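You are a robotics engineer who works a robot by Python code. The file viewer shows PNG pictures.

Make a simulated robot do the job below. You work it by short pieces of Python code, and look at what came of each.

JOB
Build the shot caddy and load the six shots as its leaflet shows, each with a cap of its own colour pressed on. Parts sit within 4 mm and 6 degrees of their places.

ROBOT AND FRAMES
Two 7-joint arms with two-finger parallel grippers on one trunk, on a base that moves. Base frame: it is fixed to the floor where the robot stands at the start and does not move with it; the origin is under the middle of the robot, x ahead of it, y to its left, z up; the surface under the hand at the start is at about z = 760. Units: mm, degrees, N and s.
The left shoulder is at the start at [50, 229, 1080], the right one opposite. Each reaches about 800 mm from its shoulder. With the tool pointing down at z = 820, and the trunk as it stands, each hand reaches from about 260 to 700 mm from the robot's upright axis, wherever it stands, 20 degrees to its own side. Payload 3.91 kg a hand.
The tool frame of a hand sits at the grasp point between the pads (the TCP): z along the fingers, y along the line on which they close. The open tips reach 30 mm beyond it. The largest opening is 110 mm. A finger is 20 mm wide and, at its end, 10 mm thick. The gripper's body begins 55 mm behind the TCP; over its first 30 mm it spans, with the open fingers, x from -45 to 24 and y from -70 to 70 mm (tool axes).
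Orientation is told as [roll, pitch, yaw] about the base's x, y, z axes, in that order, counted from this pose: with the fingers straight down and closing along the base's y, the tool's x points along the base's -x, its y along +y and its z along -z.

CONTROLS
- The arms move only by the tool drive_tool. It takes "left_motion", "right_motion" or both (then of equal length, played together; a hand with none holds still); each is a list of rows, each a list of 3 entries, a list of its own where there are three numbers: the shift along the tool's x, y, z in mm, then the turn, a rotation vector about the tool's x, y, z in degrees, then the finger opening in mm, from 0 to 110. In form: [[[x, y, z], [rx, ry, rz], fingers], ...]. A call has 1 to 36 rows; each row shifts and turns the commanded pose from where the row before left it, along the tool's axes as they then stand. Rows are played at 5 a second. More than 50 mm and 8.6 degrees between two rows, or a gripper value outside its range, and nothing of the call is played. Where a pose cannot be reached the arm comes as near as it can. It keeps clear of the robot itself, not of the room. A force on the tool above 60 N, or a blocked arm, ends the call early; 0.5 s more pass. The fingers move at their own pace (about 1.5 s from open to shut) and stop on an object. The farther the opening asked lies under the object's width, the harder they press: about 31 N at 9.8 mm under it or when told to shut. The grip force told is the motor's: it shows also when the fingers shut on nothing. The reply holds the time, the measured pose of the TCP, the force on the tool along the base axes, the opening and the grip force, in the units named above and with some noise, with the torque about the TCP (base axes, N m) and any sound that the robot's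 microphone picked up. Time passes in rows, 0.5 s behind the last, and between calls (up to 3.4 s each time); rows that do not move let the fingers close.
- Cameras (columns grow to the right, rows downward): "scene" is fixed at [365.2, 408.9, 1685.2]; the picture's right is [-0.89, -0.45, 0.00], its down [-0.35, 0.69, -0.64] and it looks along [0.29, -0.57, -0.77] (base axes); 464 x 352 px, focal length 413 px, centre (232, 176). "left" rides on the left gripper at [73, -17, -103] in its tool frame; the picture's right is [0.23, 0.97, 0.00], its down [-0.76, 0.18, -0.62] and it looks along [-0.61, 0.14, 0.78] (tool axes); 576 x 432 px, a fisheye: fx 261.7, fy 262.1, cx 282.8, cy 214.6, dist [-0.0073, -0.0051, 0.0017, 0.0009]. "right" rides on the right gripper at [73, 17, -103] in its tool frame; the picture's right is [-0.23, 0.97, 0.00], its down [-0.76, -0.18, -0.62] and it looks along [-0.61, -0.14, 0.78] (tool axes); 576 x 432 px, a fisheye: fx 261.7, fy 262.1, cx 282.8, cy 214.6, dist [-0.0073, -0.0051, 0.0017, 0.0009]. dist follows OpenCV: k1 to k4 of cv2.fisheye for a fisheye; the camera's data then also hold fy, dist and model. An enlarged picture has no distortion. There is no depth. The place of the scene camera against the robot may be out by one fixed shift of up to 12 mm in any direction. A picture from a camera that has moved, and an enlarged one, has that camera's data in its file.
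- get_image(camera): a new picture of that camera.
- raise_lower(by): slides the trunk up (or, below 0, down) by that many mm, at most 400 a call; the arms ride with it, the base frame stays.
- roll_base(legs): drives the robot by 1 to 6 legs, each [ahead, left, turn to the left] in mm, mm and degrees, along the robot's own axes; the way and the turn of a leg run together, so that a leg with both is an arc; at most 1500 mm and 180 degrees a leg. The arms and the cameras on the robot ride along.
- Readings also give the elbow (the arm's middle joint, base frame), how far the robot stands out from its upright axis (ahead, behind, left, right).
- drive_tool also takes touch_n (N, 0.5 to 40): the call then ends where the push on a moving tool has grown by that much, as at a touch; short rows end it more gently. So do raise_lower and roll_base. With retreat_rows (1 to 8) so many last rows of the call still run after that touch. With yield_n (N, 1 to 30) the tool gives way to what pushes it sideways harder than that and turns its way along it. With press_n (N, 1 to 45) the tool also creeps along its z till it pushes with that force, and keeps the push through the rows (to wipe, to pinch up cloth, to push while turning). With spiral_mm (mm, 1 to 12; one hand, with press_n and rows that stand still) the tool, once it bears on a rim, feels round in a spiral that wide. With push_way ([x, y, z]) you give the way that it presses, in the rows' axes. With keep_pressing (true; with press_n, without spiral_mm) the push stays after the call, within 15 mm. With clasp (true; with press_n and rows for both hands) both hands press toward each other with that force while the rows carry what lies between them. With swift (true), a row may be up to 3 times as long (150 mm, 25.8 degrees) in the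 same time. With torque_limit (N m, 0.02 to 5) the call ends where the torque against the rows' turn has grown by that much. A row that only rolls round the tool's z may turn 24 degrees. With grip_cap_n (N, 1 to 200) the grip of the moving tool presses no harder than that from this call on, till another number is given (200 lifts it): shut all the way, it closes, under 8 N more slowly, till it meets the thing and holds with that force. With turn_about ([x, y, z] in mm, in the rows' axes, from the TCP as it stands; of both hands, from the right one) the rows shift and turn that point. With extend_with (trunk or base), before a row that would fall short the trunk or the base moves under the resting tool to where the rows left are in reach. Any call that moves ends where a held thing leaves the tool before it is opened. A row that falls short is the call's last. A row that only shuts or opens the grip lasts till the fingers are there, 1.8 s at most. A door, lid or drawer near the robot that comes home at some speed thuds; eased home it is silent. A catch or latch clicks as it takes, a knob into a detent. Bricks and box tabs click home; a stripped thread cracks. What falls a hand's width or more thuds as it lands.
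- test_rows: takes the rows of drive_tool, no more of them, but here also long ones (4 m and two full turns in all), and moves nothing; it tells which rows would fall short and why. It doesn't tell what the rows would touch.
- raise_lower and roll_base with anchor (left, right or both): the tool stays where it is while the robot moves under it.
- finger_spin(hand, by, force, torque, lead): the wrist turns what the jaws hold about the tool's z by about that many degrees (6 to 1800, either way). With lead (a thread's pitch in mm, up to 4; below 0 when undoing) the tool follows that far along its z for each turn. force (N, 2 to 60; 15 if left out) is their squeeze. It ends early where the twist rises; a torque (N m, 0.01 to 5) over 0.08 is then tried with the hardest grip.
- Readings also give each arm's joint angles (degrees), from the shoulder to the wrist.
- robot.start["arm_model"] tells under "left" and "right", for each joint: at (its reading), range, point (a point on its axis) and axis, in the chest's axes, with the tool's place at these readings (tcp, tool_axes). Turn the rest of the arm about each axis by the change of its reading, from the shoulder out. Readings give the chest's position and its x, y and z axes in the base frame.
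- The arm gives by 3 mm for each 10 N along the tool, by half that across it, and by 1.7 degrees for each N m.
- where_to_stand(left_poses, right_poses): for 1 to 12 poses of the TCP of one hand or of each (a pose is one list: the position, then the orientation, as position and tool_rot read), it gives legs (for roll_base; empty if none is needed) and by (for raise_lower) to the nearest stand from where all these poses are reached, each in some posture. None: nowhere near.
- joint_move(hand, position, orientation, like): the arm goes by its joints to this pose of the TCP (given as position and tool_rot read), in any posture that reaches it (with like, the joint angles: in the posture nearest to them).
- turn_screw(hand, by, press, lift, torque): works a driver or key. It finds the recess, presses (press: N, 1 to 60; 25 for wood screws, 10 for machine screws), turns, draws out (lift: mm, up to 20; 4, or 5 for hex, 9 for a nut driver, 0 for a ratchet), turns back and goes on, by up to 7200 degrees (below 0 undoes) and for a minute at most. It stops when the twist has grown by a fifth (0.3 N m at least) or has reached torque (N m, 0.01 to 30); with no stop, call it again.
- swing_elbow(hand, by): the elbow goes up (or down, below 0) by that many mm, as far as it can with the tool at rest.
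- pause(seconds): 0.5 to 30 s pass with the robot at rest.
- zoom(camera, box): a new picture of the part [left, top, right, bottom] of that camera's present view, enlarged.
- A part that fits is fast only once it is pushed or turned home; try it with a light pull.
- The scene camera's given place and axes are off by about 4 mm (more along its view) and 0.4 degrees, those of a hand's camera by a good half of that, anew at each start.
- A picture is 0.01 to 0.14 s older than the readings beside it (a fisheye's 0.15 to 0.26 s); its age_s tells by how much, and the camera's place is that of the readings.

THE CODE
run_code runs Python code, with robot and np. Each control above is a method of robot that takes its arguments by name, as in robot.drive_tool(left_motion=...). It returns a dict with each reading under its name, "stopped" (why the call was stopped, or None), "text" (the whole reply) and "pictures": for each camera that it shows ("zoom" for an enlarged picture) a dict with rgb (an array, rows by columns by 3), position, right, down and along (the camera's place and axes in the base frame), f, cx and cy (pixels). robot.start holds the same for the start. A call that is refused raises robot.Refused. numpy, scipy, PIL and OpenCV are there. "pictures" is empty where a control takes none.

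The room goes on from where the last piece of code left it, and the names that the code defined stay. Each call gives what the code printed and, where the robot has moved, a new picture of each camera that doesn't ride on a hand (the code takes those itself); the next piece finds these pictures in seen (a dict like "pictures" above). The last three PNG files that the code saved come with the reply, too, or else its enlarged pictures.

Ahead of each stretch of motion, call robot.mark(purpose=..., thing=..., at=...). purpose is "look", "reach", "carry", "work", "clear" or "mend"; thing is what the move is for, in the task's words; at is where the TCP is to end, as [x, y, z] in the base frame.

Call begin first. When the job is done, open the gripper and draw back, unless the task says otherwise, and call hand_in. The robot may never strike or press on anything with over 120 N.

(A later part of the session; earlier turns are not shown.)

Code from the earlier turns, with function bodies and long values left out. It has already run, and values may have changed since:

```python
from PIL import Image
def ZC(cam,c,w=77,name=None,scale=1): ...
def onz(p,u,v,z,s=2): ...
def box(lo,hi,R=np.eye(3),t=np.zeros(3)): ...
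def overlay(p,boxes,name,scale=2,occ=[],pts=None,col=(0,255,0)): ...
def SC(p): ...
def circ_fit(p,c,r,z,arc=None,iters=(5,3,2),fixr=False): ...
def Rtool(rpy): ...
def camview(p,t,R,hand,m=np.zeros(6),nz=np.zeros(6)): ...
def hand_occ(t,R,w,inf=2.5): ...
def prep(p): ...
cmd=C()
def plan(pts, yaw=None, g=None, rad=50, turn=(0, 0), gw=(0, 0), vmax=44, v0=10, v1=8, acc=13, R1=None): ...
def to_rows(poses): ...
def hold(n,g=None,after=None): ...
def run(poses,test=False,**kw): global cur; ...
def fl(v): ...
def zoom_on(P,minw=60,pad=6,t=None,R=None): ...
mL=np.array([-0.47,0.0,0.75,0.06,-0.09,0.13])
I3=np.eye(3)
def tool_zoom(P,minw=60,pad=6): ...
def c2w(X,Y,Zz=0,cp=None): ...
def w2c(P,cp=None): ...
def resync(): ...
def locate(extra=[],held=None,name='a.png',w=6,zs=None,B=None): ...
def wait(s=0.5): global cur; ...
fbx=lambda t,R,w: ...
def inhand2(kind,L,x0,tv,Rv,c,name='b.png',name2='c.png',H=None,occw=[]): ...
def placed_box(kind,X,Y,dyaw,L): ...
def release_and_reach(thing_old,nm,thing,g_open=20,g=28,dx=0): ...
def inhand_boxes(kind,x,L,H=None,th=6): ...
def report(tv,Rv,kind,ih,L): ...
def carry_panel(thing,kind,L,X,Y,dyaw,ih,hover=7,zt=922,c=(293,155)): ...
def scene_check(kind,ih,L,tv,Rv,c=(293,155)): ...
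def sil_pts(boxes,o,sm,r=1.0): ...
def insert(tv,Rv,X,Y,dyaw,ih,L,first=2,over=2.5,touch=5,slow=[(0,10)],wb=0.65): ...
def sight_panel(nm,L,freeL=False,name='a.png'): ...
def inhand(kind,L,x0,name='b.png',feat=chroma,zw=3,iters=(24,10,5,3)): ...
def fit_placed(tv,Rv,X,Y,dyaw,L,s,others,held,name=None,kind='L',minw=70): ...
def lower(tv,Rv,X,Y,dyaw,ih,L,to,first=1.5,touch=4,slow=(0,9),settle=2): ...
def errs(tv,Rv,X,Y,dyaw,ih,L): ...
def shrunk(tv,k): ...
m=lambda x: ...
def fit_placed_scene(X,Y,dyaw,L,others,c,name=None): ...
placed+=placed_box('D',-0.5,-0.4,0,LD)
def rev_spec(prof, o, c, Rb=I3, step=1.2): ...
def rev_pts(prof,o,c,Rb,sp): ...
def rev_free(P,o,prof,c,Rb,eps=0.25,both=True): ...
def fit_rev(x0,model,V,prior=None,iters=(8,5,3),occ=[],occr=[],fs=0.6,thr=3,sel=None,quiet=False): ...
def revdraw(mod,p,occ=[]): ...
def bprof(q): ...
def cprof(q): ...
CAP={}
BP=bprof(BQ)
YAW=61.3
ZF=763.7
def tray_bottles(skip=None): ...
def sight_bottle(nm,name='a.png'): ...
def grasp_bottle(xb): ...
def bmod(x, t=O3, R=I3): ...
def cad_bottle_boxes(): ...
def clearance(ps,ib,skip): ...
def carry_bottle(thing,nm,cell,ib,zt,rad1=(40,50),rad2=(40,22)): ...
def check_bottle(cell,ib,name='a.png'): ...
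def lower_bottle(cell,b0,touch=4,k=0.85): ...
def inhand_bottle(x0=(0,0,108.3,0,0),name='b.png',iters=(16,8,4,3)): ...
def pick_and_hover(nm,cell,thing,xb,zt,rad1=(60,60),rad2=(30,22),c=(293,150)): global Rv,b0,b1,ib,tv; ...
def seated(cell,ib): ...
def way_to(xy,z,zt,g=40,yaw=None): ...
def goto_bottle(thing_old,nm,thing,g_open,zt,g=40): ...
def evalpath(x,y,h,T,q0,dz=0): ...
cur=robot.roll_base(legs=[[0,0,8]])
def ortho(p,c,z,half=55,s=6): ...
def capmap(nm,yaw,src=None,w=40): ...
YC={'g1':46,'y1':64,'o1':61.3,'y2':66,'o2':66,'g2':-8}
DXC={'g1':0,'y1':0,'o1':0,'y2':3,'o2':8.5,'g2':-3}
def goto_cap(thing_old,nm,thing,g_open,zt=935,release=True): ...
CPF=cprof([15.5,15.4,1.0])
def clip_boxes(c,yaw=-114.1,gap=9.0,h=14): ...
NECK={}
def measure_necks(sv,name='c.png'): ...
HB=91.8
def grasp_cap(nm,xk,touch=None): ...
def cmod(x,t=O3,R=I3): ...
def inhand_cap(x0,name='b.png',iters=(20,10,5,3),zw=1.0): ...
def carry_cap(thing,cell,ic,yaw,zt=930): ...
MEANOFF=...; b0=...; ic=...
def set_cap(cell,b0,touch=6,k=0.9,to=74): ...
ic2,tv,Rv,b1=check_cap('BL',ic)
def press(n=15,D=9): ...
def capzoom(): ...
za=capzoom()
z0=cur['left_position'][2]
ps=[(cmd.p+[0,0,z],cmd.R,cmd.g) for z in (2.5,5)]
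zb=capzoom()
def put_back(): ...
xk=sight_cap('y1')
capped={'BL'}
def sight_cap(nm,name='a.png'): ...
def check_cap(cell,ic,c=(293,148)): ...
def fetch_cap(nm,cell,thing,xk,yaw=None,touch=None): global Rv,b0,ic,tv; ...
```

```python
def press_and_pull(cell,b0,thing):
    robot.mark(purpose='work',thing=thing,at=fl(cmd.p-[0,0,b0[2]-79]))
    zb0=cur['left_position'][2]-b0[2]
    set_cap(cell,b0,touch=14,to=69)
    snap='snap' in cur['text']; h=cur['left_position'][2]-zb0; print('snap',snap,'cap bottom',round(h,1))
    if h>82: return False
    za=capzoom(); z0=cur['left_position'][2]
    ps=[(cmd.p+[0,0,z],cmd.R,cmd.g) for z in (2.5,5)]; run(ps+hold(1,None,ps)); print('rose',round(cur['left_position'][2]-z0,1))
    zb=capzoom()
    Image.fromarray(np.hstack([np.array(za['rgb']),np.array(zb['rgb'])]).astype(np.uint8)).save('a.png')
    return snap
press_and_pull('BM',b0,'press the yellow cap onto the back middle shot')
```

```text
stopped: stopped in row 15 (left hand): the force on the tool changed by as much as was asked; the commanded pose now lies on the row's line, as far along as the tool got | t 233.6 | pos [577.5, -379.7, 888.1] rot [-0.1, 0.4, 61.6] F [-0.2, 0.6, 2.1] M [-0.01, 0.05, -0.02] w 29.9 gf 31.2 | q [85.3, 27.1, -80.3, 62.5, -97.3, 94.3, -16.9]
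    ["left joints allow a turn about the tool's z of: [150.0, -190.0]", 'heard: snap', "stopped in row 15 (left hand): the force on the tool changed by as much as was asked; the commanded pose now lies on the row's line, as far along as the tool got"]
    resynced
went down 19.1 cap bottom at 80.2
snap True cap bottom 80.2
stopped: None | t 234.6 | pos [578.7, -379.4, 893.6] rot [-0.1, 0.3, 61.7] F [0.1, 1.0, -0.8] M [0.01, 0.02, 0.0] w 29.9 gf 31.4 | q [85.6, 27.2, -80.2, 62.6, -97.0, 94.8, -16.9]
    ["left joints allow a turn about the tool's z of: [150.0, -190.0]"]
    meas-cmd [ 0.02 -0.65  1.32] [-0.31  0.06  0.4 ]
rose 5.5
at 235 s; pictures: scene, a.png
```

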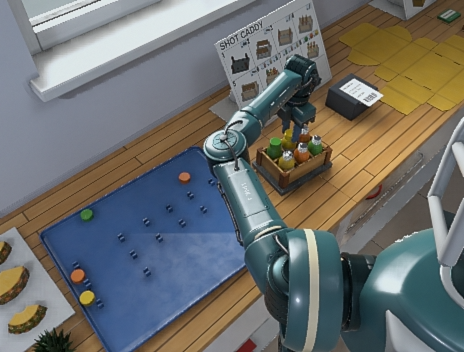

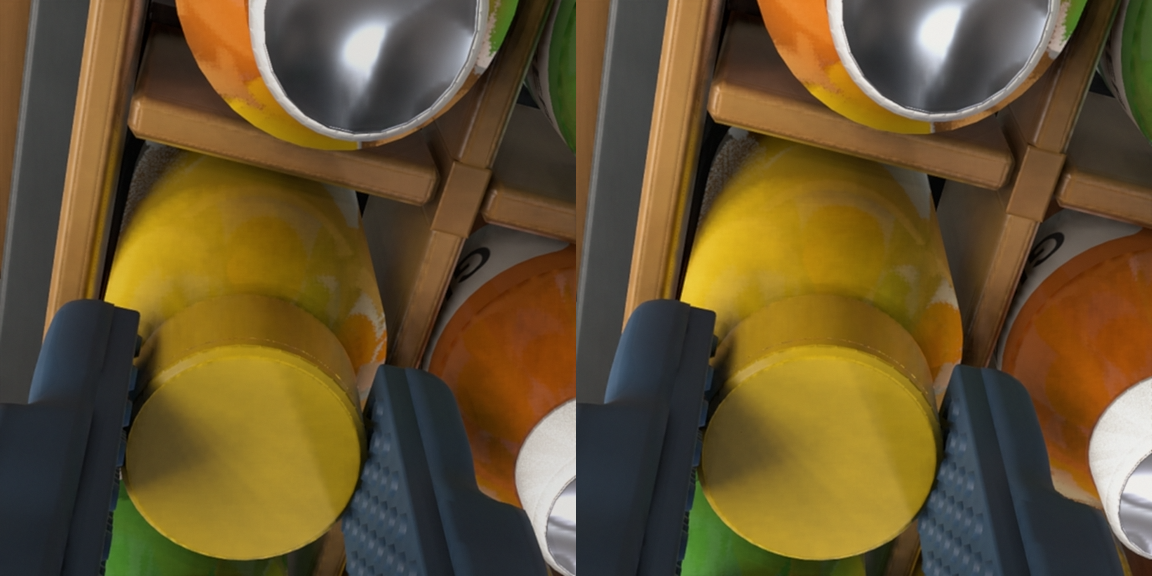

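```python
put_back(); capped.add('BM')
goto_cap('capped yellow shot, back middle','o1','orange cap for the back right shot',39)
xk=sight_cap('o1')
```

```text
stopped: None | t 235.2 | pos [578.7, -377.2, 888.0] rot [-0.1, 0.3, 61.7] F [0.5, 0.3, 1.7] M [0.02, -0.04, -0.02] w 29.9 gf 31.1 | q [85.2, 27.3, -80.3, 62.6, -97.2, 94.3, -16.9]
    ["left joints allow a turn about the tool's z of: [150.0, -190.0]"]
    meas-cmd [0.02 1.55 1.02] [-0.31  0.06  0.4 ]
stopped: None | t 235.8 | pos [578.3, -378.2, 888.1] rot [-0.1, 0.3, 61.7] F [-0.2, 0.7, 1.0] M [0.0, -0.01, 0.02] w 38.9 gf 0.3 | q [85.2, 27.3, -80.4, 62.7, -97.3, 94.2, -16.9]
    ["left joints allow a turn about the tool's z of: [150.0, -190.0]"]
    meas-cmd [-0.38  0.55  1.12] [-0.31  0.06  0.4 ]
tips over the shots 34.1
stopped: None | t 239.0 | pos [805.8, -177.7, 823.5] rot [-0.1, 0.3, 61.7] F [0.3, -0.3, 0.3] M [-0.05, 0.02, 0.01] w 38.9 gf 0.0 | q [74.4, 64.3, -78.7, 70.9, -95.3, 84.9, -45.4]
    ["left joints allow a turn about the tool's z of: [120.0, -210.0]"]
    meas-cmd [-1.92  1.25 -0.5 ] [-0.31  0.06  0.4 ]
  rev n [114] rms 0.28
o1 [ 808.3  -179.2   763.79] in tool [-0.06 -0.63 60.21]
at 239 s; pictures: scene, a.png
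```

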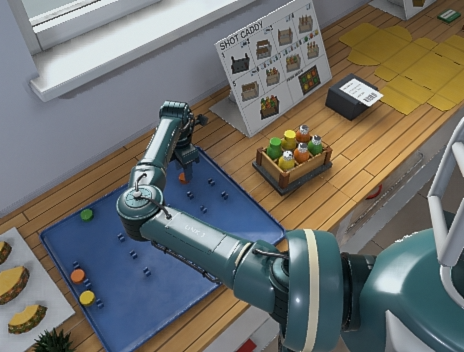

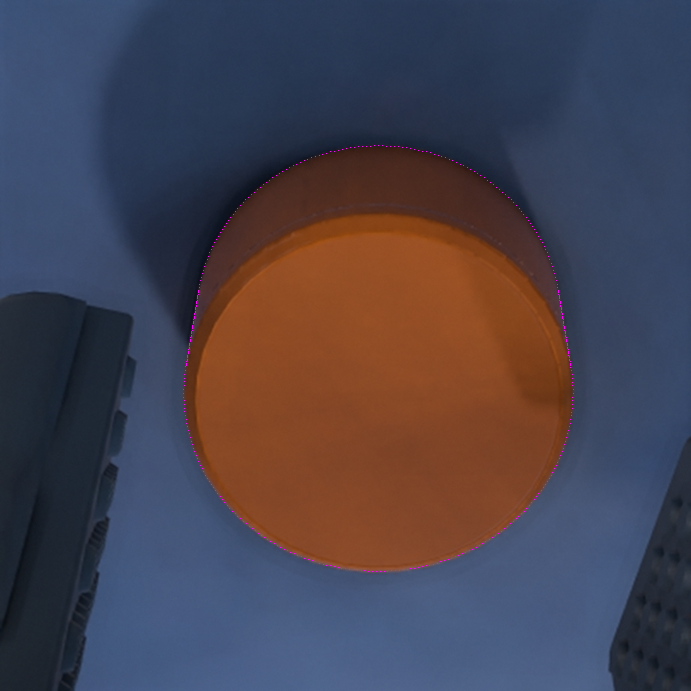

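```python
MEANOFF=np.array([1.0,0.8])
fetch_cap('o1','BR','orange cap onto the back right shot',xk)
```

```text
stopped: None | t 240.7 | pos [806.7, -177.6, 795.7] rot [-0.1, 0.3, 61.7] F [-0.8, -0.1, -0.6] M [-0.02, 0.03, 0.02] w 29.8 gf 31.0 | q [71.4, 63.4, -79.2, 69.3, -95.5, 81.3, -46.0]
    ["left joints allow a turn about the tool's z of: [120.0, -210.0]"]
    meas-cmd [-1.6   1.6  -0.85] [-0.31  0.06  0.4 ]
  rev n [83] rms 0.31
cap in hand [ 0.9  -0.16 31.3   0.01 -0.13]
cap over the other shots 15.8
stopped: None | t 244.1 | pos [553.3, -420.3, 907.3] rot [-0.1, 0.3, 61.7] F [0.6, 0.7, -0.4] M [0.0, -0.03, 0.0] w 29.8 gf 31.1 | q [87.7, 16.2, -79.3, 47.5, -98.5, 95.5, -20.9]
    ["left joints allow a turn about the tool's z of: [150.0, -190.0]"]
    meas-cmd [-1.11  1.22  1.69] [-0.31  0.06  0.4 ]
  rev n [81] rms 0.37
cap in hand [ 0.92 -0.18 31.25  0.04 -0.18]
n [0, 0, 239, 254, 598] rms 0.427
seen-meas [ 2.83  0.64 -0.28]  seen-cmd [1.72 1.86 1.41] [-0.05 -0.15  0.56]
cap bottom [48.9  24.96 98.76] neck [50.17 24.73] neck seen [50.44 24.83] tilt 0.29
at 244 s; pictures: scene, a.png, b.png, c.png
```

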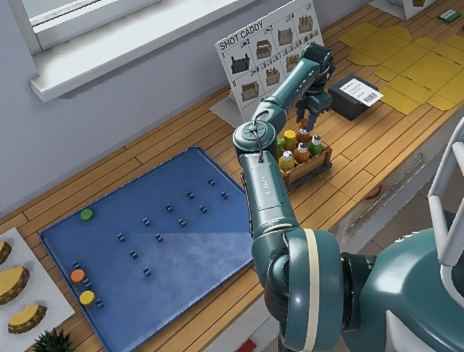

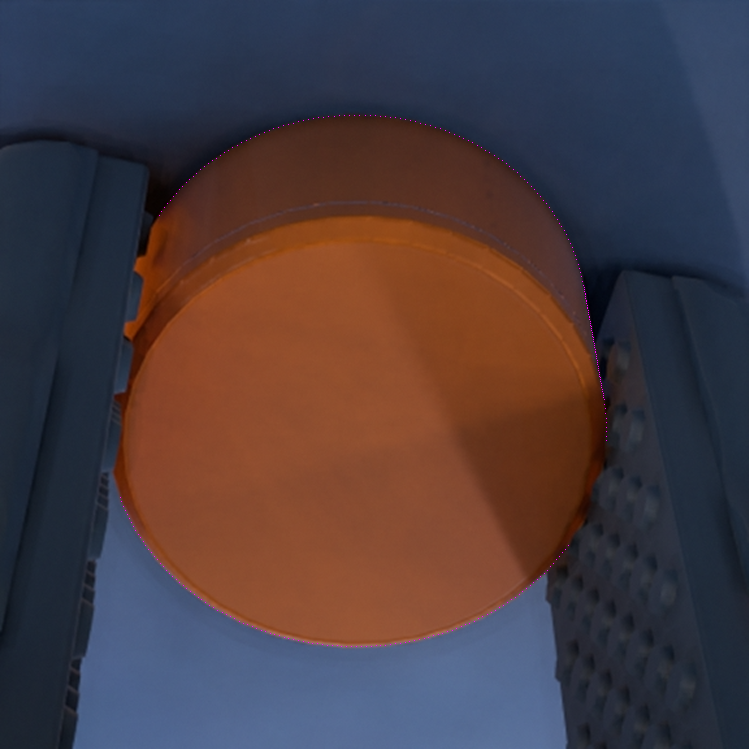

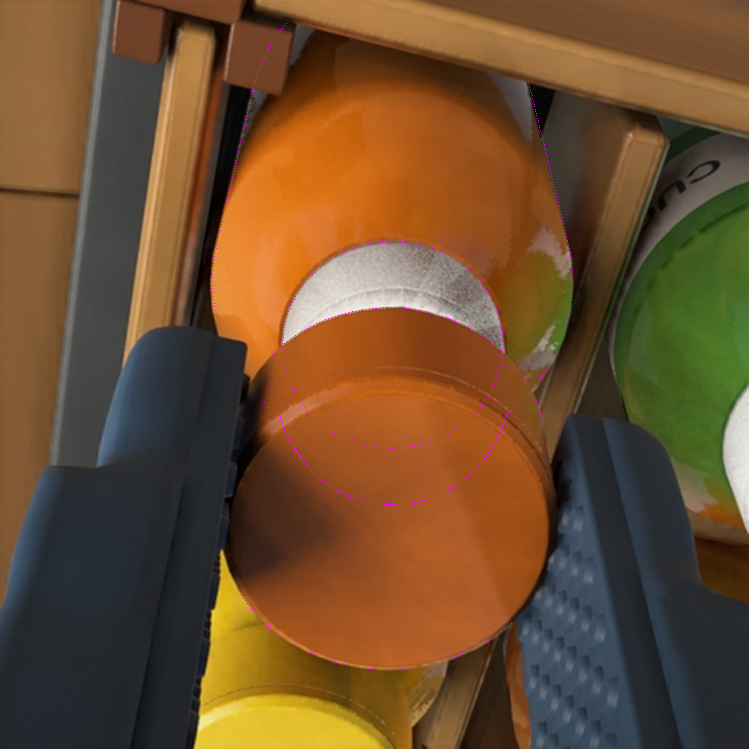

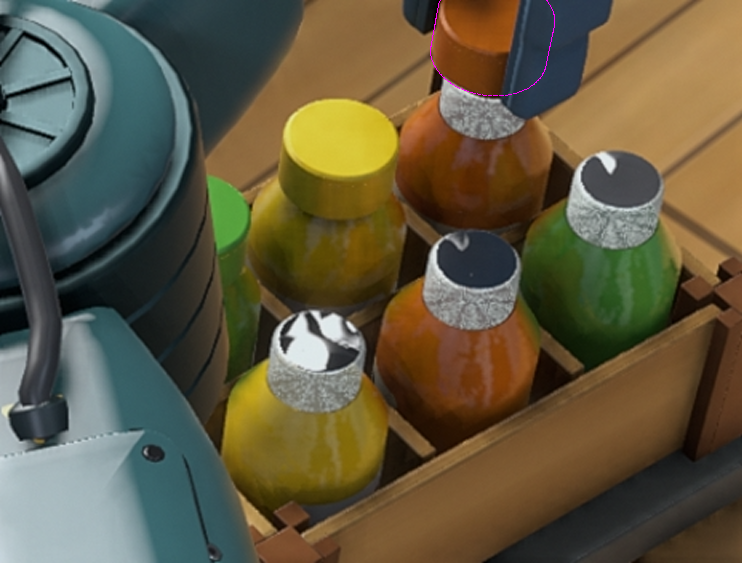

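```python
press_and_pull('BR',b0,'press the orange cap onto the back right shot')
```

```text
stopped: stopped in row 15 (left hand): the force on the tool changed by as much as was asked; the commanded pose now lies on the row's line, as far along as the tool got | t 247.6 | pos [554.2, -422.6, 886.8] rot [-0.1, 0.3, 61.7] F [0.1, 0.3, 1.9] M [0.04, -0.02, 0.01] w 29.8 gf 30.8 | q [86.1, 15.5, -79.9, 46.4, -99.0, 93.6, -21.4]
    ["left joints allow a turn about the tool's z of: [150.0, -190.0]", 'heard: snap', "stopped in row 15 (left hand): the force on the tool changed by as much as was asked; the commanded pose now lies on the row's line, as far along as the tool got"]
    resynced
went down 20.5 cap bottom at 78.3
snap True cap bottom 78.3
stopped: None | t 248.4 | pos [552.3, -422.2, 891.5] rot [-0.1, 0.3, 61.7] F [-0.4, -0.1, -1.1] M [0.01, -0.01, 0.01] w 29.8 gf 30.7 | q [86.3, 15.7, -79.9, 46.7, -98.9, 93.9, -21.2]
    ["left joints allow a turn about the tool's z of: [150.0, -190.0]"]
    meas-cmd [-1.35  0.4   1.39] [-0.31  0.06  0.4 ]
rose 4.7
at 248 s; pictures: scene, a.png
```

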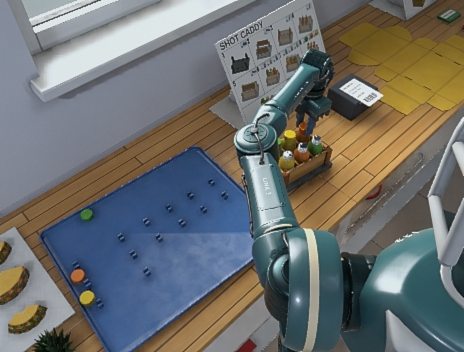

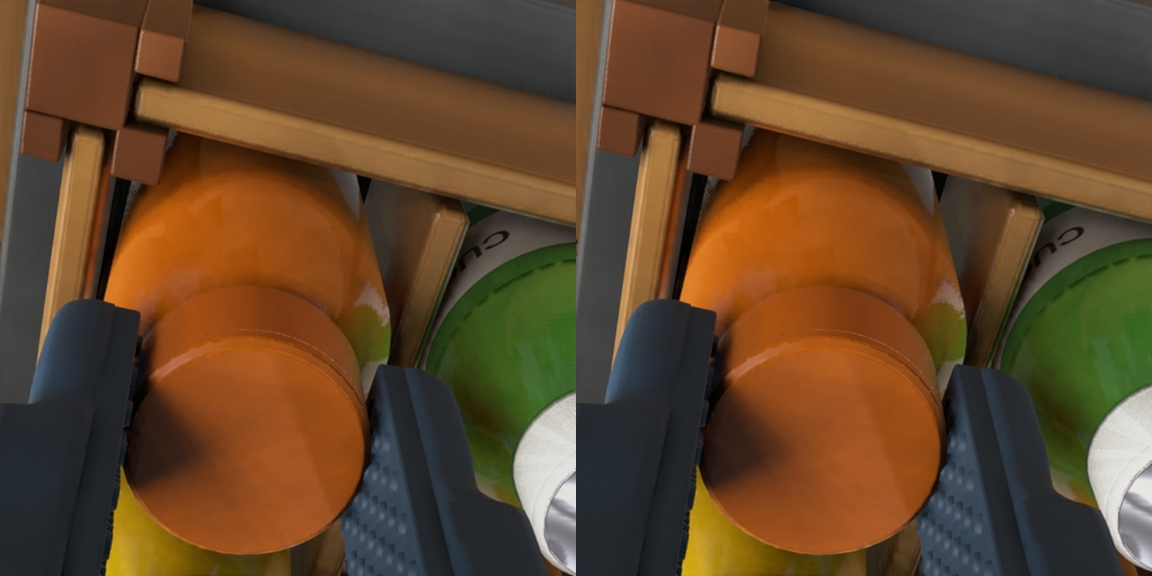

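```python
put_back(); capped.add('BR')
goto_cap('capped orange shot, back right','y2','yellow cap for the front left shot',39)
xk=sight_cap('y2')
def foot(nm,xk,w=38,dx=None,name='b.png'):
    t,R=cmd.p,cmd.R; p=np.r_[xk[:2],xk[2]+32.8]-R@[DXC[nm] if dx is None else dx,0,0]
    z=camview(zoom_on([np.r_[xk[:2],xk[2]+10]+R@[a,b,0] for a in (-28,32) for b in (-38,38)],70,2,t,R),t,R,'left',mL)
    pts=[]
    for s in (-1,1):
        q=[(-10,w/2),(10,w/2),(10,w/2+10.5),(-10,w/2+10.5),(-10,w/2)]
        for a,b in zip(q[:-1],q[1:]):
            for f in np.linspace(0,1,150): pts.append(p+R@[a[0]+(b[0]-a[0])*f,s*(a[1]+(b[1]-a[1])*f),32.8-14])
    overlay(z,[],name,1.8,pts=np.array(pts)); return z
zf=foot('y2',xk)
```

```text
stopped: None | t 249.0 | pos [552.4, -424.3, 889.3] rot [-0.1, 0.3, 61.7] F [-0.9, 0.7, 1.6] M [0.03, 0.02, 0.02] w 29.8 gf 31.0 | q [86.0, 15.6, -79.9, 46.6, -98.9, 93.5, -21.2]
    ["left joints allow a turn about the tool's z of: [150.0, -190.0]"]
    meas-cmd [-1.25 -1.7   4.49] [-0.31  0.06  0.4 ]
stopped: None | t 249.5 | pos [551.8, -422.8, 886.7] rot [-0.1, 0.3, 61.7] F [1.0, -0.1, 0.0] M [0.01, 0.0, -0.03] w 38.9 gf 0.0 | q [85.9, 15.7, -79.9, 46.7, -99.0, 93.3, -21.2]
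    ["left joints allow a turn about the tool's z of: [150.0, -190.0]"]
    meas-cmd [-1.85 -0.2   1.89] [-0.31  0.06  0.4 ]
tips over the shots 31.8
stopped: None | t 254.2 | pos [821.6, 226.3, 823.6] rot [0.0, 0.3, 66.1] F [0.2, -0.2, 0.0] M [-0.02, 0.0, 0.0] w 38.9 gf 0.1 | q [79.1, 123.7, -98.6, 94.0, -84.5, 72.0, -78.2]
    ["left joints allow a turn about the tool's z of: [90.0, -250.0]"]
    meas-cmd [-3.49  0.89 -0.4 ] [-0.27  0.12  0.1 ]
  rev n [113] rms 0.28
y2 [825.33 223.59 764.34] in tool [ 1.56 -0.97 59.66]
at 254 s; pictures: scene, a.png, b.png
```

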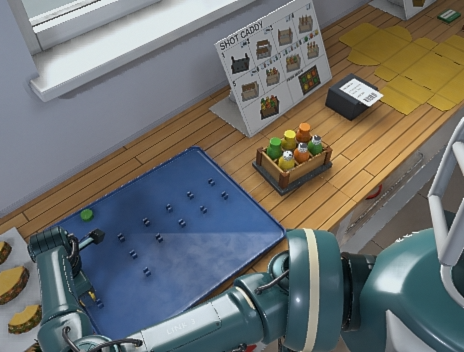

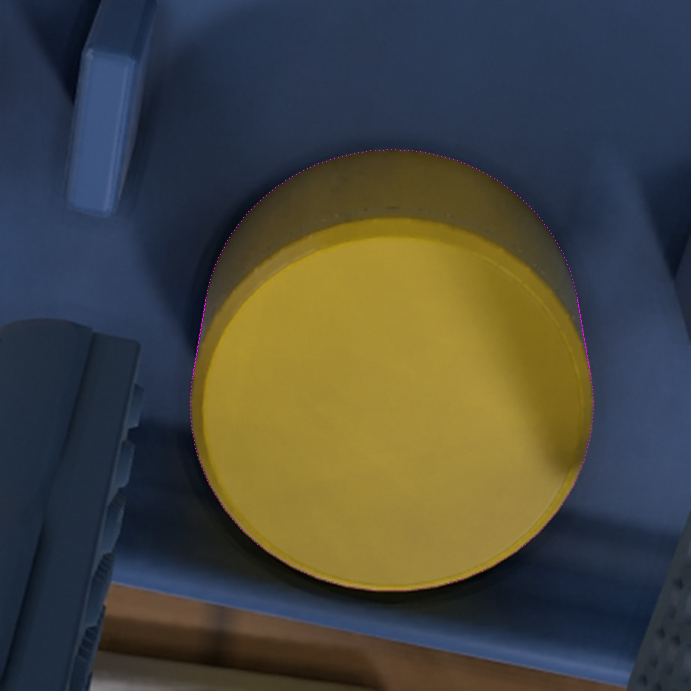

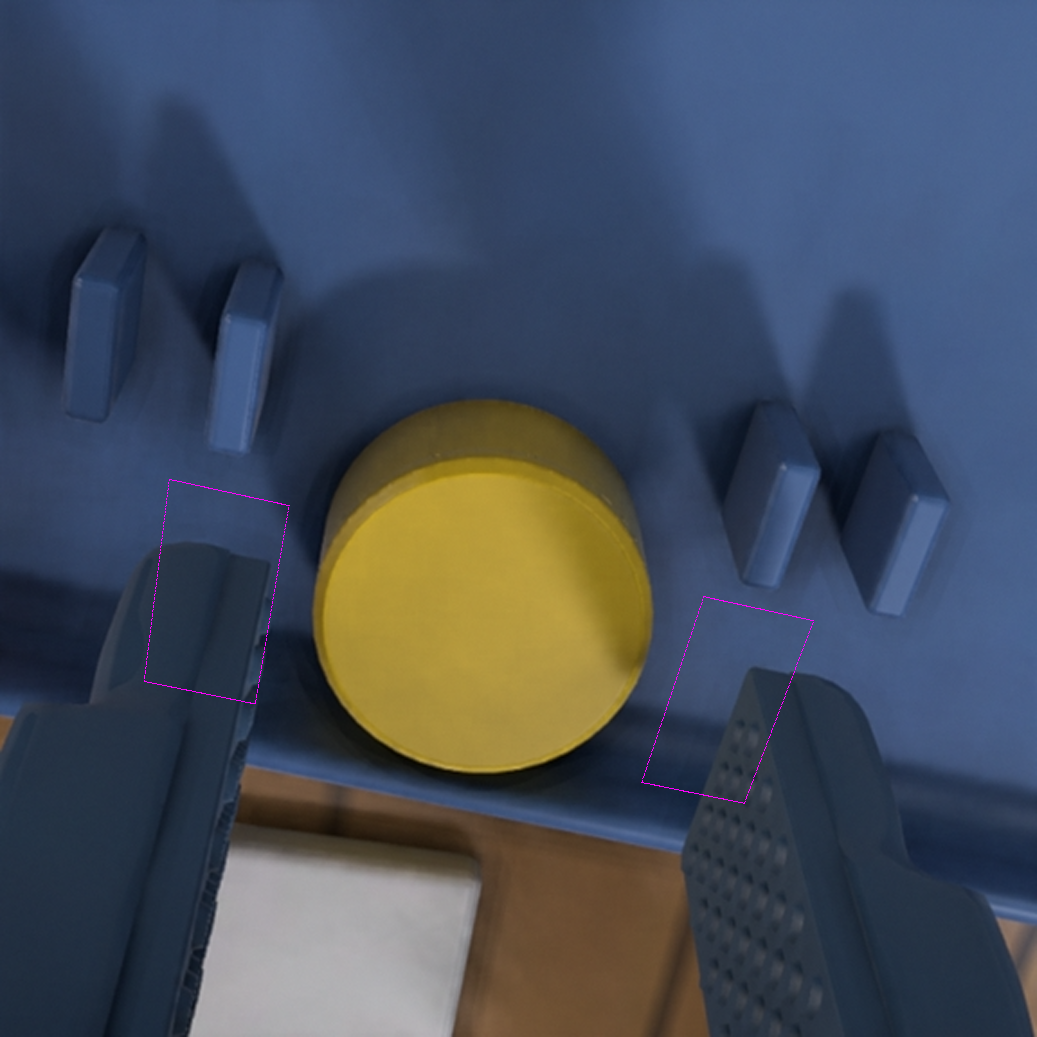

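```python
for uv,h in [((670,714),0),((660,800),10),((660,820),12),((660,848),12),((765,586),14),((230,454),14)]:
    print(uv,h,(onz(zf,*uv,xk[2]+h,1.8)-xk)@cmd.R)
rim=(onz(zf,670,714,xk[2],1.8)-xk)@cmd.R
if rim[0]<-14.5:
    MEANOFF=np.array([1.3,1.2])
    fetch_cap('y2','FL','yellow cap onto the front left shot',xk+[0,0,1.0],touch=4)
```

```text
(670, 714) 0 [-12.31  22.88   0.  ]
(660, 800) 10 [-16.8   22.32 -10.  ]
(660, 820) 12 [-17.91  22.49 -12.  ]
(660, 848) 12 [-21.11  23.45 -12.  ]
(765, 586) 14 [  9.23  24.06 -14.  ]
(230, 454) 14 [ 10.42 -24.68 -14.  ]
at 254 s; pictures: none, as the robot has not moved
```

```python
MEANOFF=np.array([1.3,1.2])
fetch_cap('y2','FL','yellow cap onto the front left shot',xk+[0,0,1.0],touch=4)
```

```text
stopped: None | t 255.7 | pos [823.8, 227.2, 796.9] rot [0.1, 0.3, 66.1] F [-0.1, 0.1, -0.1] M [0.04, -0.01, 0.0] w 38.9 gf 0.0 | q [79.4, 121.9, -103.5, 92.3, -84.5, 67.4, -78.6]
    ["left joints allow a turn about the tool's z of: [90.0, -250.0]"]
    meas-cmd [-2.75  0.87 -0.42] [-0.23  0.21  0.1 ]
stopped: None | t 256.4 | pos [823.8, 227.2, 797.0] rot [0.1, 0.3, 66.1] F [-0.8, 0.3, -0.2] M [0.04, 0.03, 0.0] w 29.9 gf 30.9 | q [79.4, 121.9, -103.5, 92.3, -84.4, 67.4, -78.6]
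    ["left joints allow a turn about the tool's z of: [90.0, -250.0]"]
    meas-cmd [-2.75  0.87 -0.32] [-0.23  0.21  0.1 ]
  rev n [83] rms 0.30
cap in hand [ 3.08 -0.22 33.17  0.05 -0.16]
cap over the other shots None
stopped: None | t 260.7 | pos [557.1, -307.9, 908.7] rot [0.1, 0.2, 61.5] F [0.2, 0.3, 0.2] M [0.02, 0.0, -0.01] w 29.9 gf 31.0 | q [82.6, 39.4, -75.6, 87.2, -96.1, 99.1, -5.0]
    ["left joints allow a turn about the tool's z of: [160.0, -180.0]"]
    meas-cmd [-2.23 -0.51  1.23] [-0.13  0.18  0.2 ]
  rev n [81] rms 0.33
cap in hand [ 3.04 -0.18 33.35  0.08 -0.12]
n [0, 42, 81] rms 0.403
seen-meas [ 2.32  1.22 -0.63]  seen-cmd [0.1 0.7 0.6] [-0.01  0.11  0.45]
cap bottom [-49.76 -26.21  97.72] neck [-50.76 -25.33] neck seen [-51.05 -25.6 ] tilt 0.06
at 261 s; pictures: scene, a.png, b.png, c.png
```

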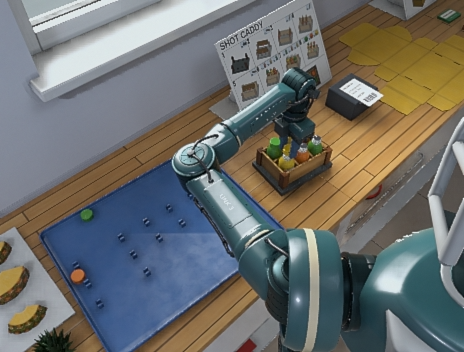

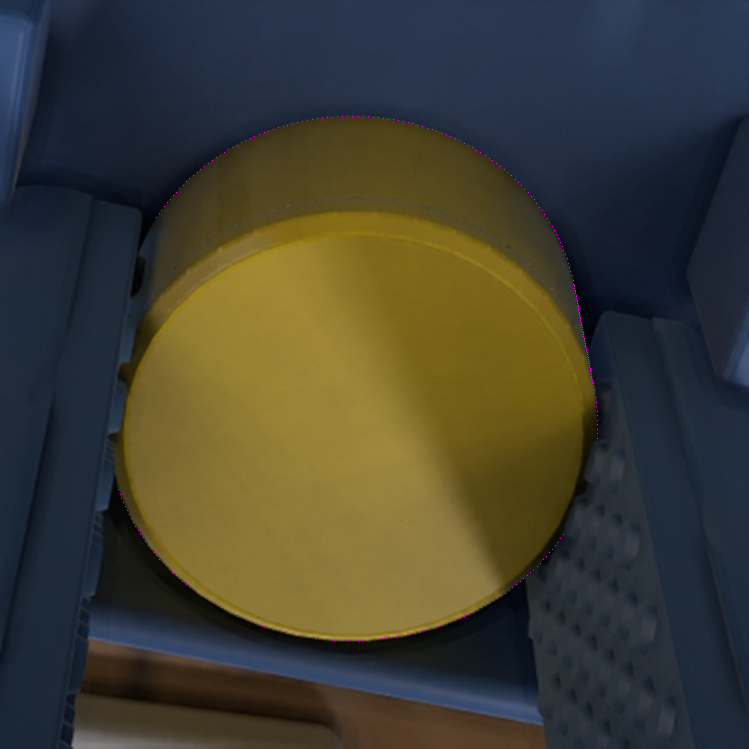

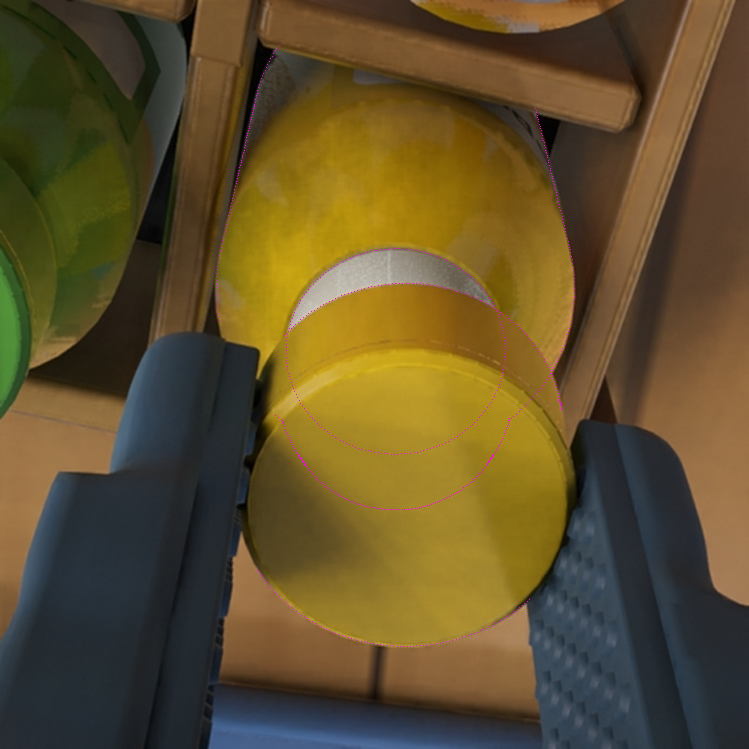

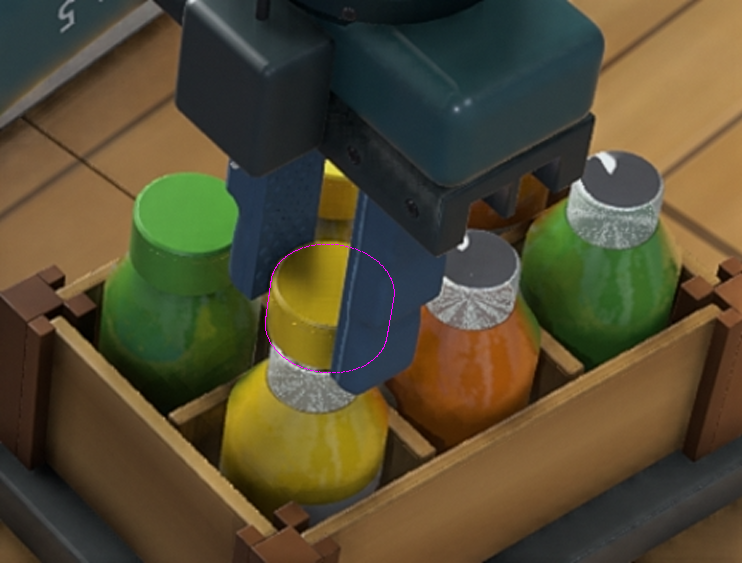

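```python
press_and_pull('FL',b0,'press the yellow cap onto the front left shot')
```

```text
stopped: stopped in row 14 (left hand): the force on the tool changed by as much as was asked; the commanded pose now lies on the row's line, as far along as the tool got | t 264.2 | pos [559.3, -307.3, 890.4] rot [0.1, 0.2, 61.5] F [0.5, 0.3, 2.4] M [0.0, 0.0, -0.03] w 29.8 gf 31.0 | q [82.6, 39.8, -78.4, 87.2, -95.9, 96.4, -5.2]
    ["left joints allow a turn about the tool's z of: [160.0, -180.0]", 'heard: snap', "stopped in row 14 (left hand): the force on the tool changed by as much as was asked; the commanded pose now lies on the row's line, as far along as the tool got"]
    resynced
went down 18.3 cap bottom at 79.4
snap True cap bottom 79.4
stopped: None | t 264.9 | pos [559.4, -306.6, 894.3] rot [0.1, 0.2, 61.6] F [0.3, -0.3, -1.4] M [0.04, 0.01, -0.04] w 29.8 gf 30.8 | q [82.9, 40.0, -78.2, 87.4, -95.7, 96.8, -5.1]
    ["left joints allow a turn about the tool's z of: [160.0, -180.0]"]
    meas-cmd [-0.99  0.13  0.13] [-0.13  0.18  0.3 ]
rose 3.9
at 265 s; pictures: scene, a.png
```

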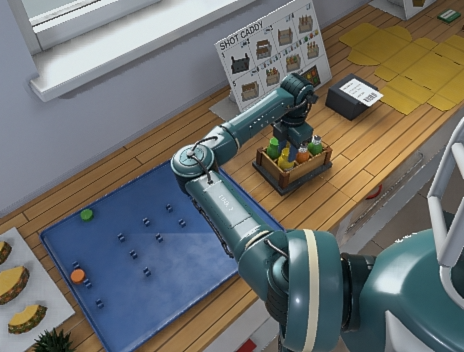

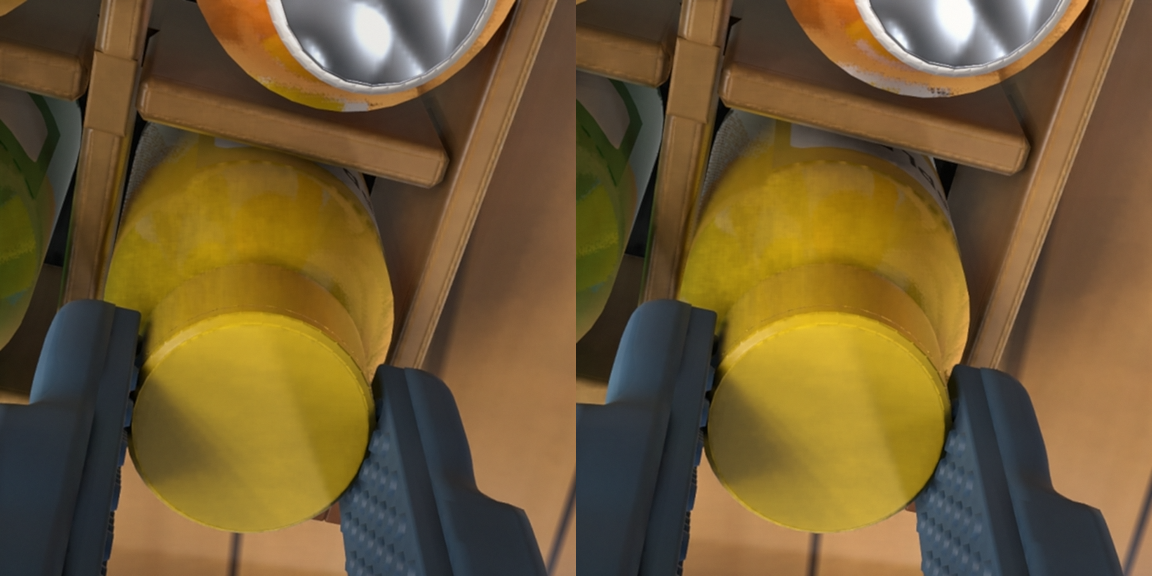

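```python
put_back(); capped.add('FL')
CAP['o2']=CAP['o2']+[1.0,0.8]
goto_cap('capped yellow shot, front left','o2','orange cap for the front middle shot',39)
xk=sight_cap('o2'); zf=foot('o2',xk)
```

```text
stopped: None | t 265.6 | pos [559.7, -305.7, 890.6] rot [0.1, 0.2, 61.5] F [0.9, 0.4, 2.1] M [0.03, -0.01, 0.01] w 29.8 gf 31.2 | q [82.5, 40.0, -78.3, 87.4, -96.0, 96.4, -5.2]
    ["left joints allow a turn about the tool's z of: [160.0, -180.0]"]
    meas-cmd [-0.69  1.03  1.73] [-0.13  0.18  0.2 ]
stopped: None | t 266.2 | pos [559.0, -306.6, 889.0] rot [0.1, 0.2, 61.5] F [1.0, -0.7, 0.0] M [0.01, -0.01, -0.01] w 38.9 gf 0.0 | q [82.3, 40.1, -78.4, 87.5, -96.1, 96.2, -5.2]
    ["left joints allow a turn about the tool's z of: [160.0, -180.0]"]
    meas-cmd [-1.39  0.13  0.13] [-0.13  0.18  0.2 ]
tips over the shots None
stopped: None | t 270.5 | pos [877.9, 199.1, 823.3] rot [0.1, 0.2, 66.4] F [-0.2, -0.6, -0.3] M [0.0, -0.01, 0.01] w 38.9 gf 0.1 | q [76.8, 112.3, -96.3, 79.3, -81.0, 72.9, -81.5]
    ["left joints allow a turn about the tool's z of: [90.0, -250.0]"]
    meas-cmd [-4.32  0.53 -0.7 ] [-0.14  0.17  0.4 ]
  rev n [114] rms 0.36
o2 [880.41 190.74 765.14] in tool [ 7.89 -1.54 58.86]
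at 271 s; pictures: scene, a.png, b.png
```

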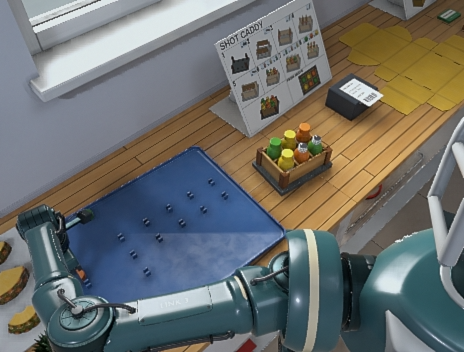

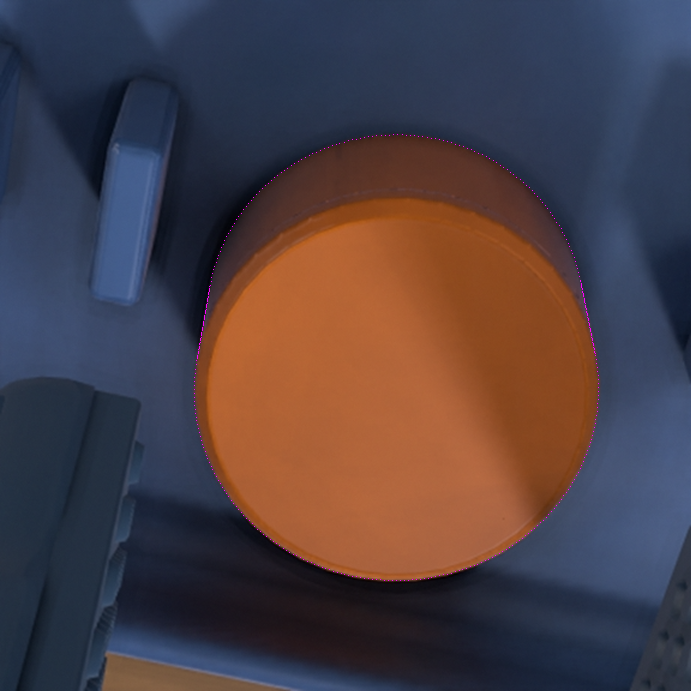

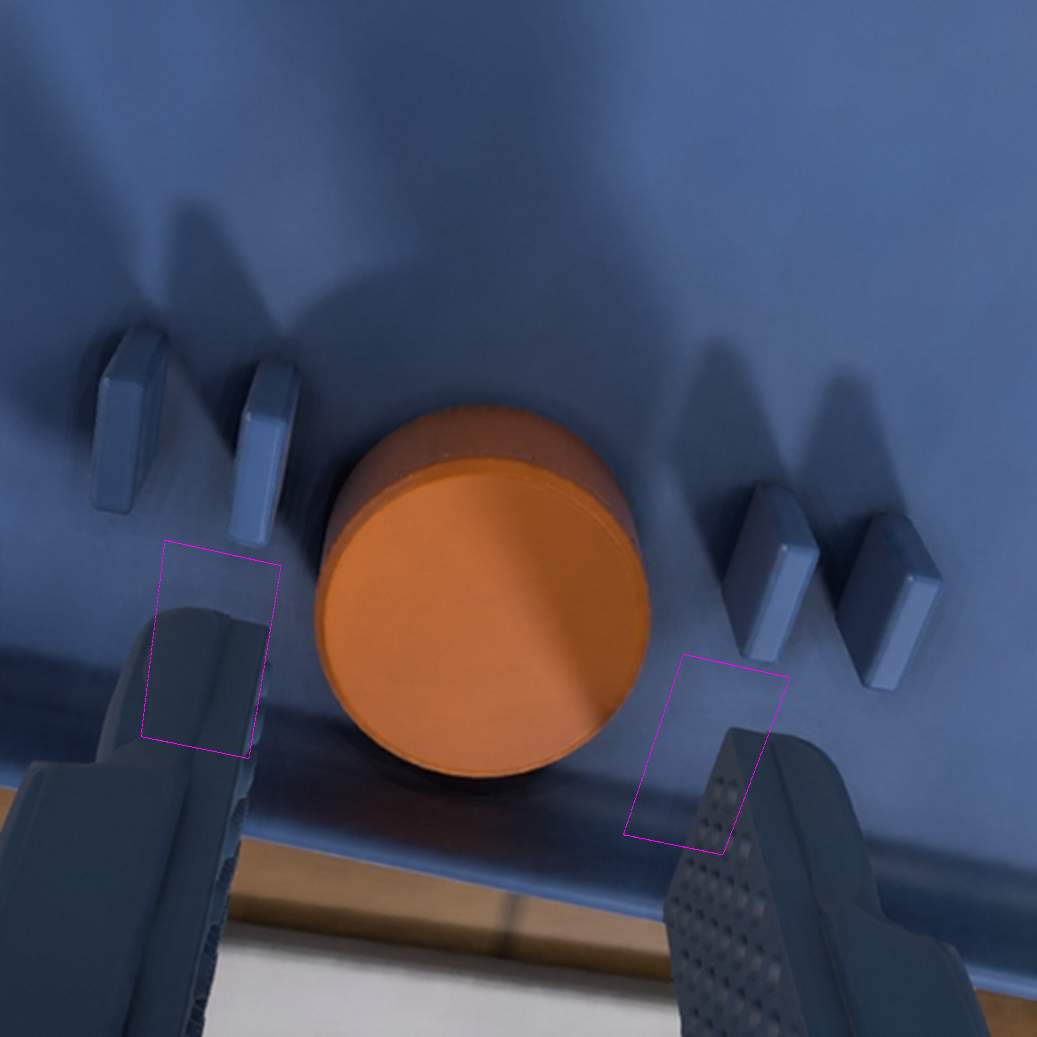

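```python
print(cmd, xk, DXC, YC, CAP, NECK, MEANOFF)
DXC['o2']=9
foot('o2',xk)
```

```text
<C object at 0x7f5b72958830> [880.41 190.74 765.14] {'g1': 0, 'y1': 0, 'o1': 0, 'y2': 3, 'o2': 8.5, 'g2': -3} {'g1': 46, 'y1': 64, 'o1': 61.3, 'y2': 66, 'o2': 66, 'g2': -8} {'o1': array([ 807.42, -178.95]), 'g1': array([ 641.68, -172.16]), 'y1': array([566.09, -40.12]), 'o2': array([878.46, 190.81]), 'y2': array([823.57, 222.67]), 'g2': array([970.81,  44.14])} {'BL': array([-51.13,  26.12]), 'BM': array([-0.2 , 25.69]), 'BR': array([50.17, 24.73]), 'FL': array([-50.76, -25.33]), 'FM': array([  1.2, -26.1]), 'FR': array([ 51.44, -25.82])} [1.3 1.2]
at 271 s; pictures: b.png
```

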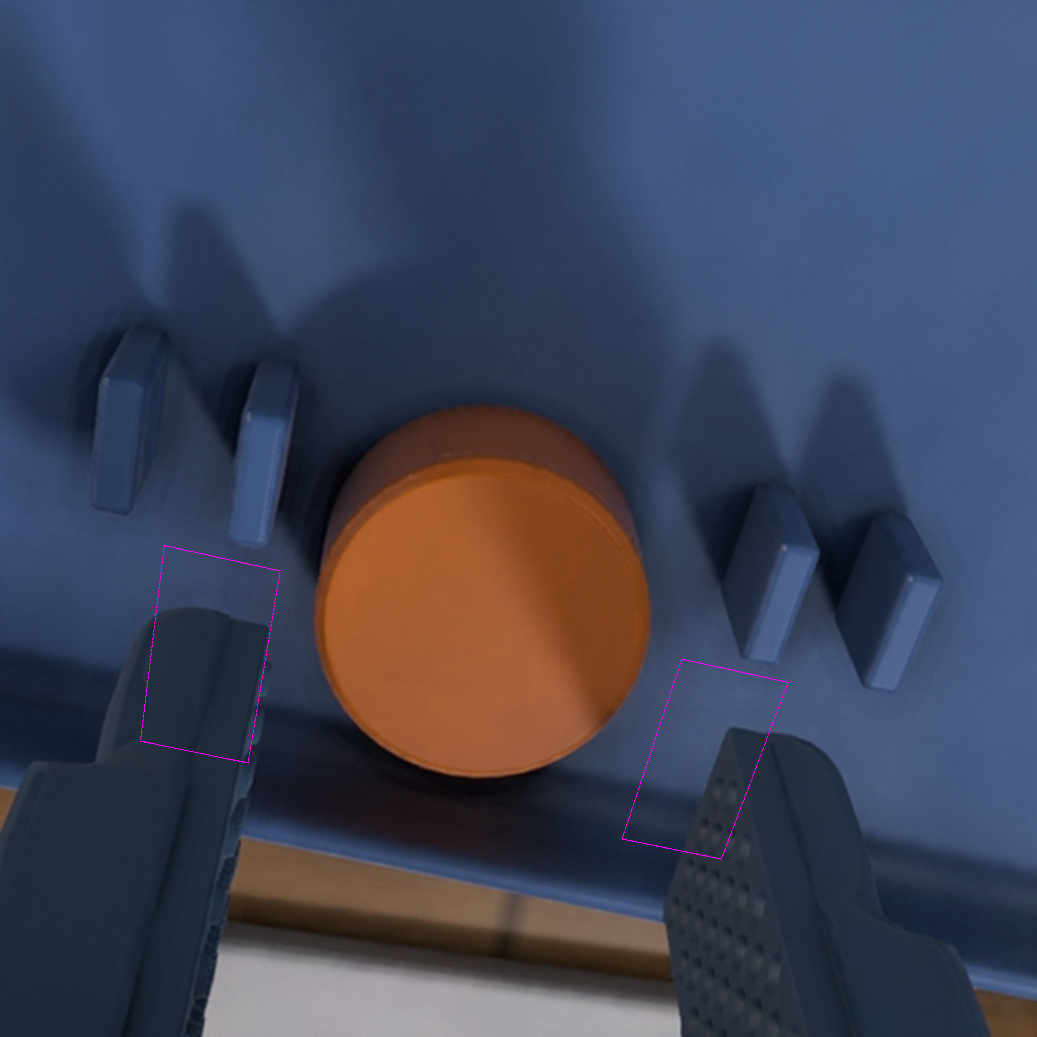

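```python
DXC['o2']=8.8
fetch_cap('o2','FM','orange cap onto the front middle shot', xk+[0,0,1.0], touch=4)
```

```text
stopped: None | t 271.9 | pos [879.5, 199.8, 797.1] rot [0.0, 0.4, 66.3] F [-0.8, -0.6, -1.0] M [0.03, -0.02, 0.02] w 38.9 gf 0.0 | q [77.9, 110.6, -101.3, 77.4, -80.0, 69.0, -82.3]
    ["left joints allow a turn about the tool's z of: [90.0, -250.0]"]
    meas-cmd [-4.49  1.02 -0.62] [-0.37  0.16  0.3 ]
stopped: None | t 272.7 | pos [879.5, 199.8, 797.2] rot [0.1, 0.4, 66.3] F [0.7, -0.6, -0.1] M [-0.03, 0.0, -0.02] w 29.6 gf 30.4 | q [77.9, 110.6, -101.3, 77.4, -80.0, 69.0, -82.3]
    ["left joints allow a turn about the tool's z of: [90.0, -250.0]"]
    meas-cmd [-4.49  1.02 -0.52] [-0.33  0.25  0.3 ]
  rev n [91] rms 0.32
cap in hand [ 9.45 -0.27 32.48  0.15 -0.19]
cap over the other shots 3.5
Traceback (most recent call last):
  File "code112", line 2, in <module>
    fetch_cap('o2','FM','orange cap onto the front middle shot', xk+[0,0,1.0], touch=4)
    ~~~~~~~~~^^^^^^^^^^^^^^^^^^^^^^^^^^^^^^^^^^^^^^^^^^^^^^^^^^^^^^^^^^^^^^^^^^^^^^^^^^
  File "code100", line 30, in fetch_cap
    carry_cap(thing,cell,ic,YAW if yaw is None else yaw)
    ~~~~~~~~~^^^^^^^^^^^^^^^^^^^^^^^^^^^^^^^^^^^^^^^^^^^
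  File "code96", line 26, in carry_cap
    if near and min(near)<5: raise Exception('too low')
                             ^^^^^^^^^^^^^^^^^^^^^^^^^^
Exception: too low
at 273 s; pictures: scene, a.png
```

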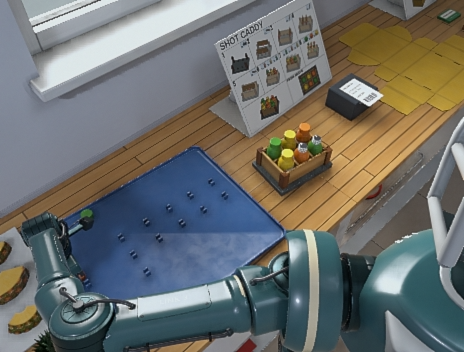

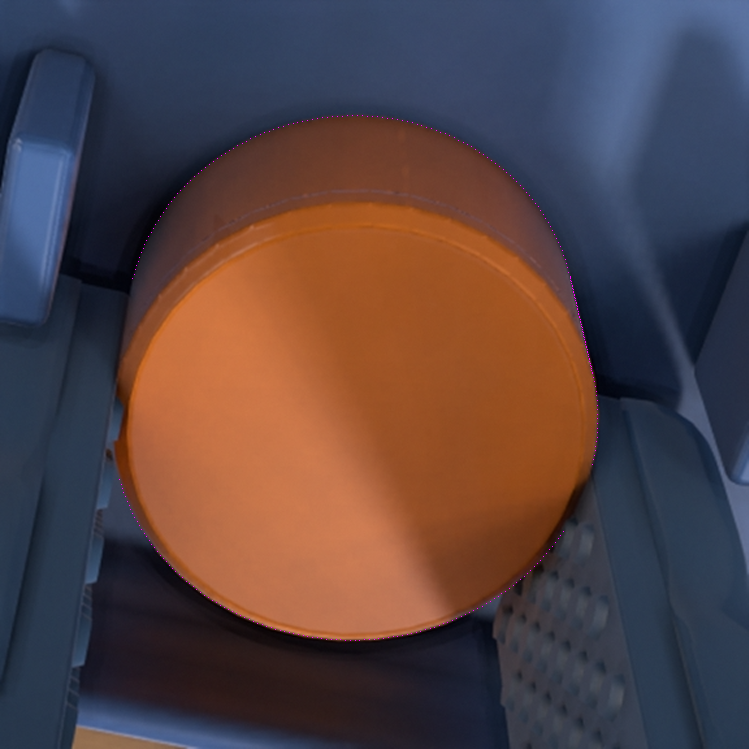

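```python
def carry_cap(thing,cell,ic,yaw,zt=930):
    R=Rtool([0,0,yaw]); tp=c2w(*NECK[cell],HB+6)-R@ic[:3]-np.r_[MEANOFF,0.5]
    d=tp[:2]-cmd.p[:2]; L=np.linalg.norm(d); back=tp[:2]-d/L*min(150,L*0.75)
    ps=plan([[*cmd.p[:2],cmd.p[2]+60],[*back,zt],[*tp[:2],zt],tp],yaw=yaw,rad=[(38,50),(60,60),(40,18)],turn=(30,25),vmax=44,acc=12)
    Q=np.array([p+Rr@ic[:3] for p,Rr,_ in ps]); Q=np.concatenate([np.linspace(a,b,6) for a,b in zip(Q[:-1],Q[1:])])
    near=[q[2]-777-(HB+2) for q in Q if min(np.linalg.norm(w2c(q)[:2]-v) for k,v in NECK.items() if k!=cell)<46]; print('cap over the other shots',round(min(near),1) if near else None)
    if near and min(near)<5: raise Exception('too low')
    t=robot.test_rows(left_motion=to_rows(ps))
    if 'every row is in reach' not in t['text']: raise Exception(t['text'])
    robot.mark(purpose='carry',thing=thing,at=fl(tp-[0,0,20]))
    run(ps+hold(2,None,ps))
print(HB, ic)
carry_cap('orange cap onto the front middle shot','FM',ic,YAW)
ic,tv,Rv,b0=check_cap('FM',ic)
```

```text
91.8 [ 9.45 -0.27 32.48  0.15 -0.19]
cap over the other shots 20.5
stopped: None | t 277.2 | pos [535.3, -346.4, 907.2] rot [0.0, 0.5, 61.4] F [0.1, -1.1, -0.1] M [0.03, 0.0, 0.01] w 29.6 gf 31.1 | q [84.8, 31.3, -77.8, 78.3, -96.3, 97.9, -5.7]
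    ["left joints allow a turn about the tool's z of: [160.0, -180.0]"]
    meas-cmd [-1.55  0.67  0.42] [-0.44  0.24  0.1 ]
  rev n [88] rms 0.39
cap in hand [ 9.48 -0.23 32.52  0.11 -0.15]
n [25, 38, 139, 94, 336] rms 0.441
seen-meas [ 1.44  0.74 -0.82]  seen-cmd [-0.11  1.41 -0.4 ] [-0.23  0.05  0.34]
cap bottom [  1.85 -27.38  96.89] neck [  1.2 -26.1] neck seen [  1.08 -26.36] tilt 0.19
at 277 s; pictures: scene, b.png, c.png
```

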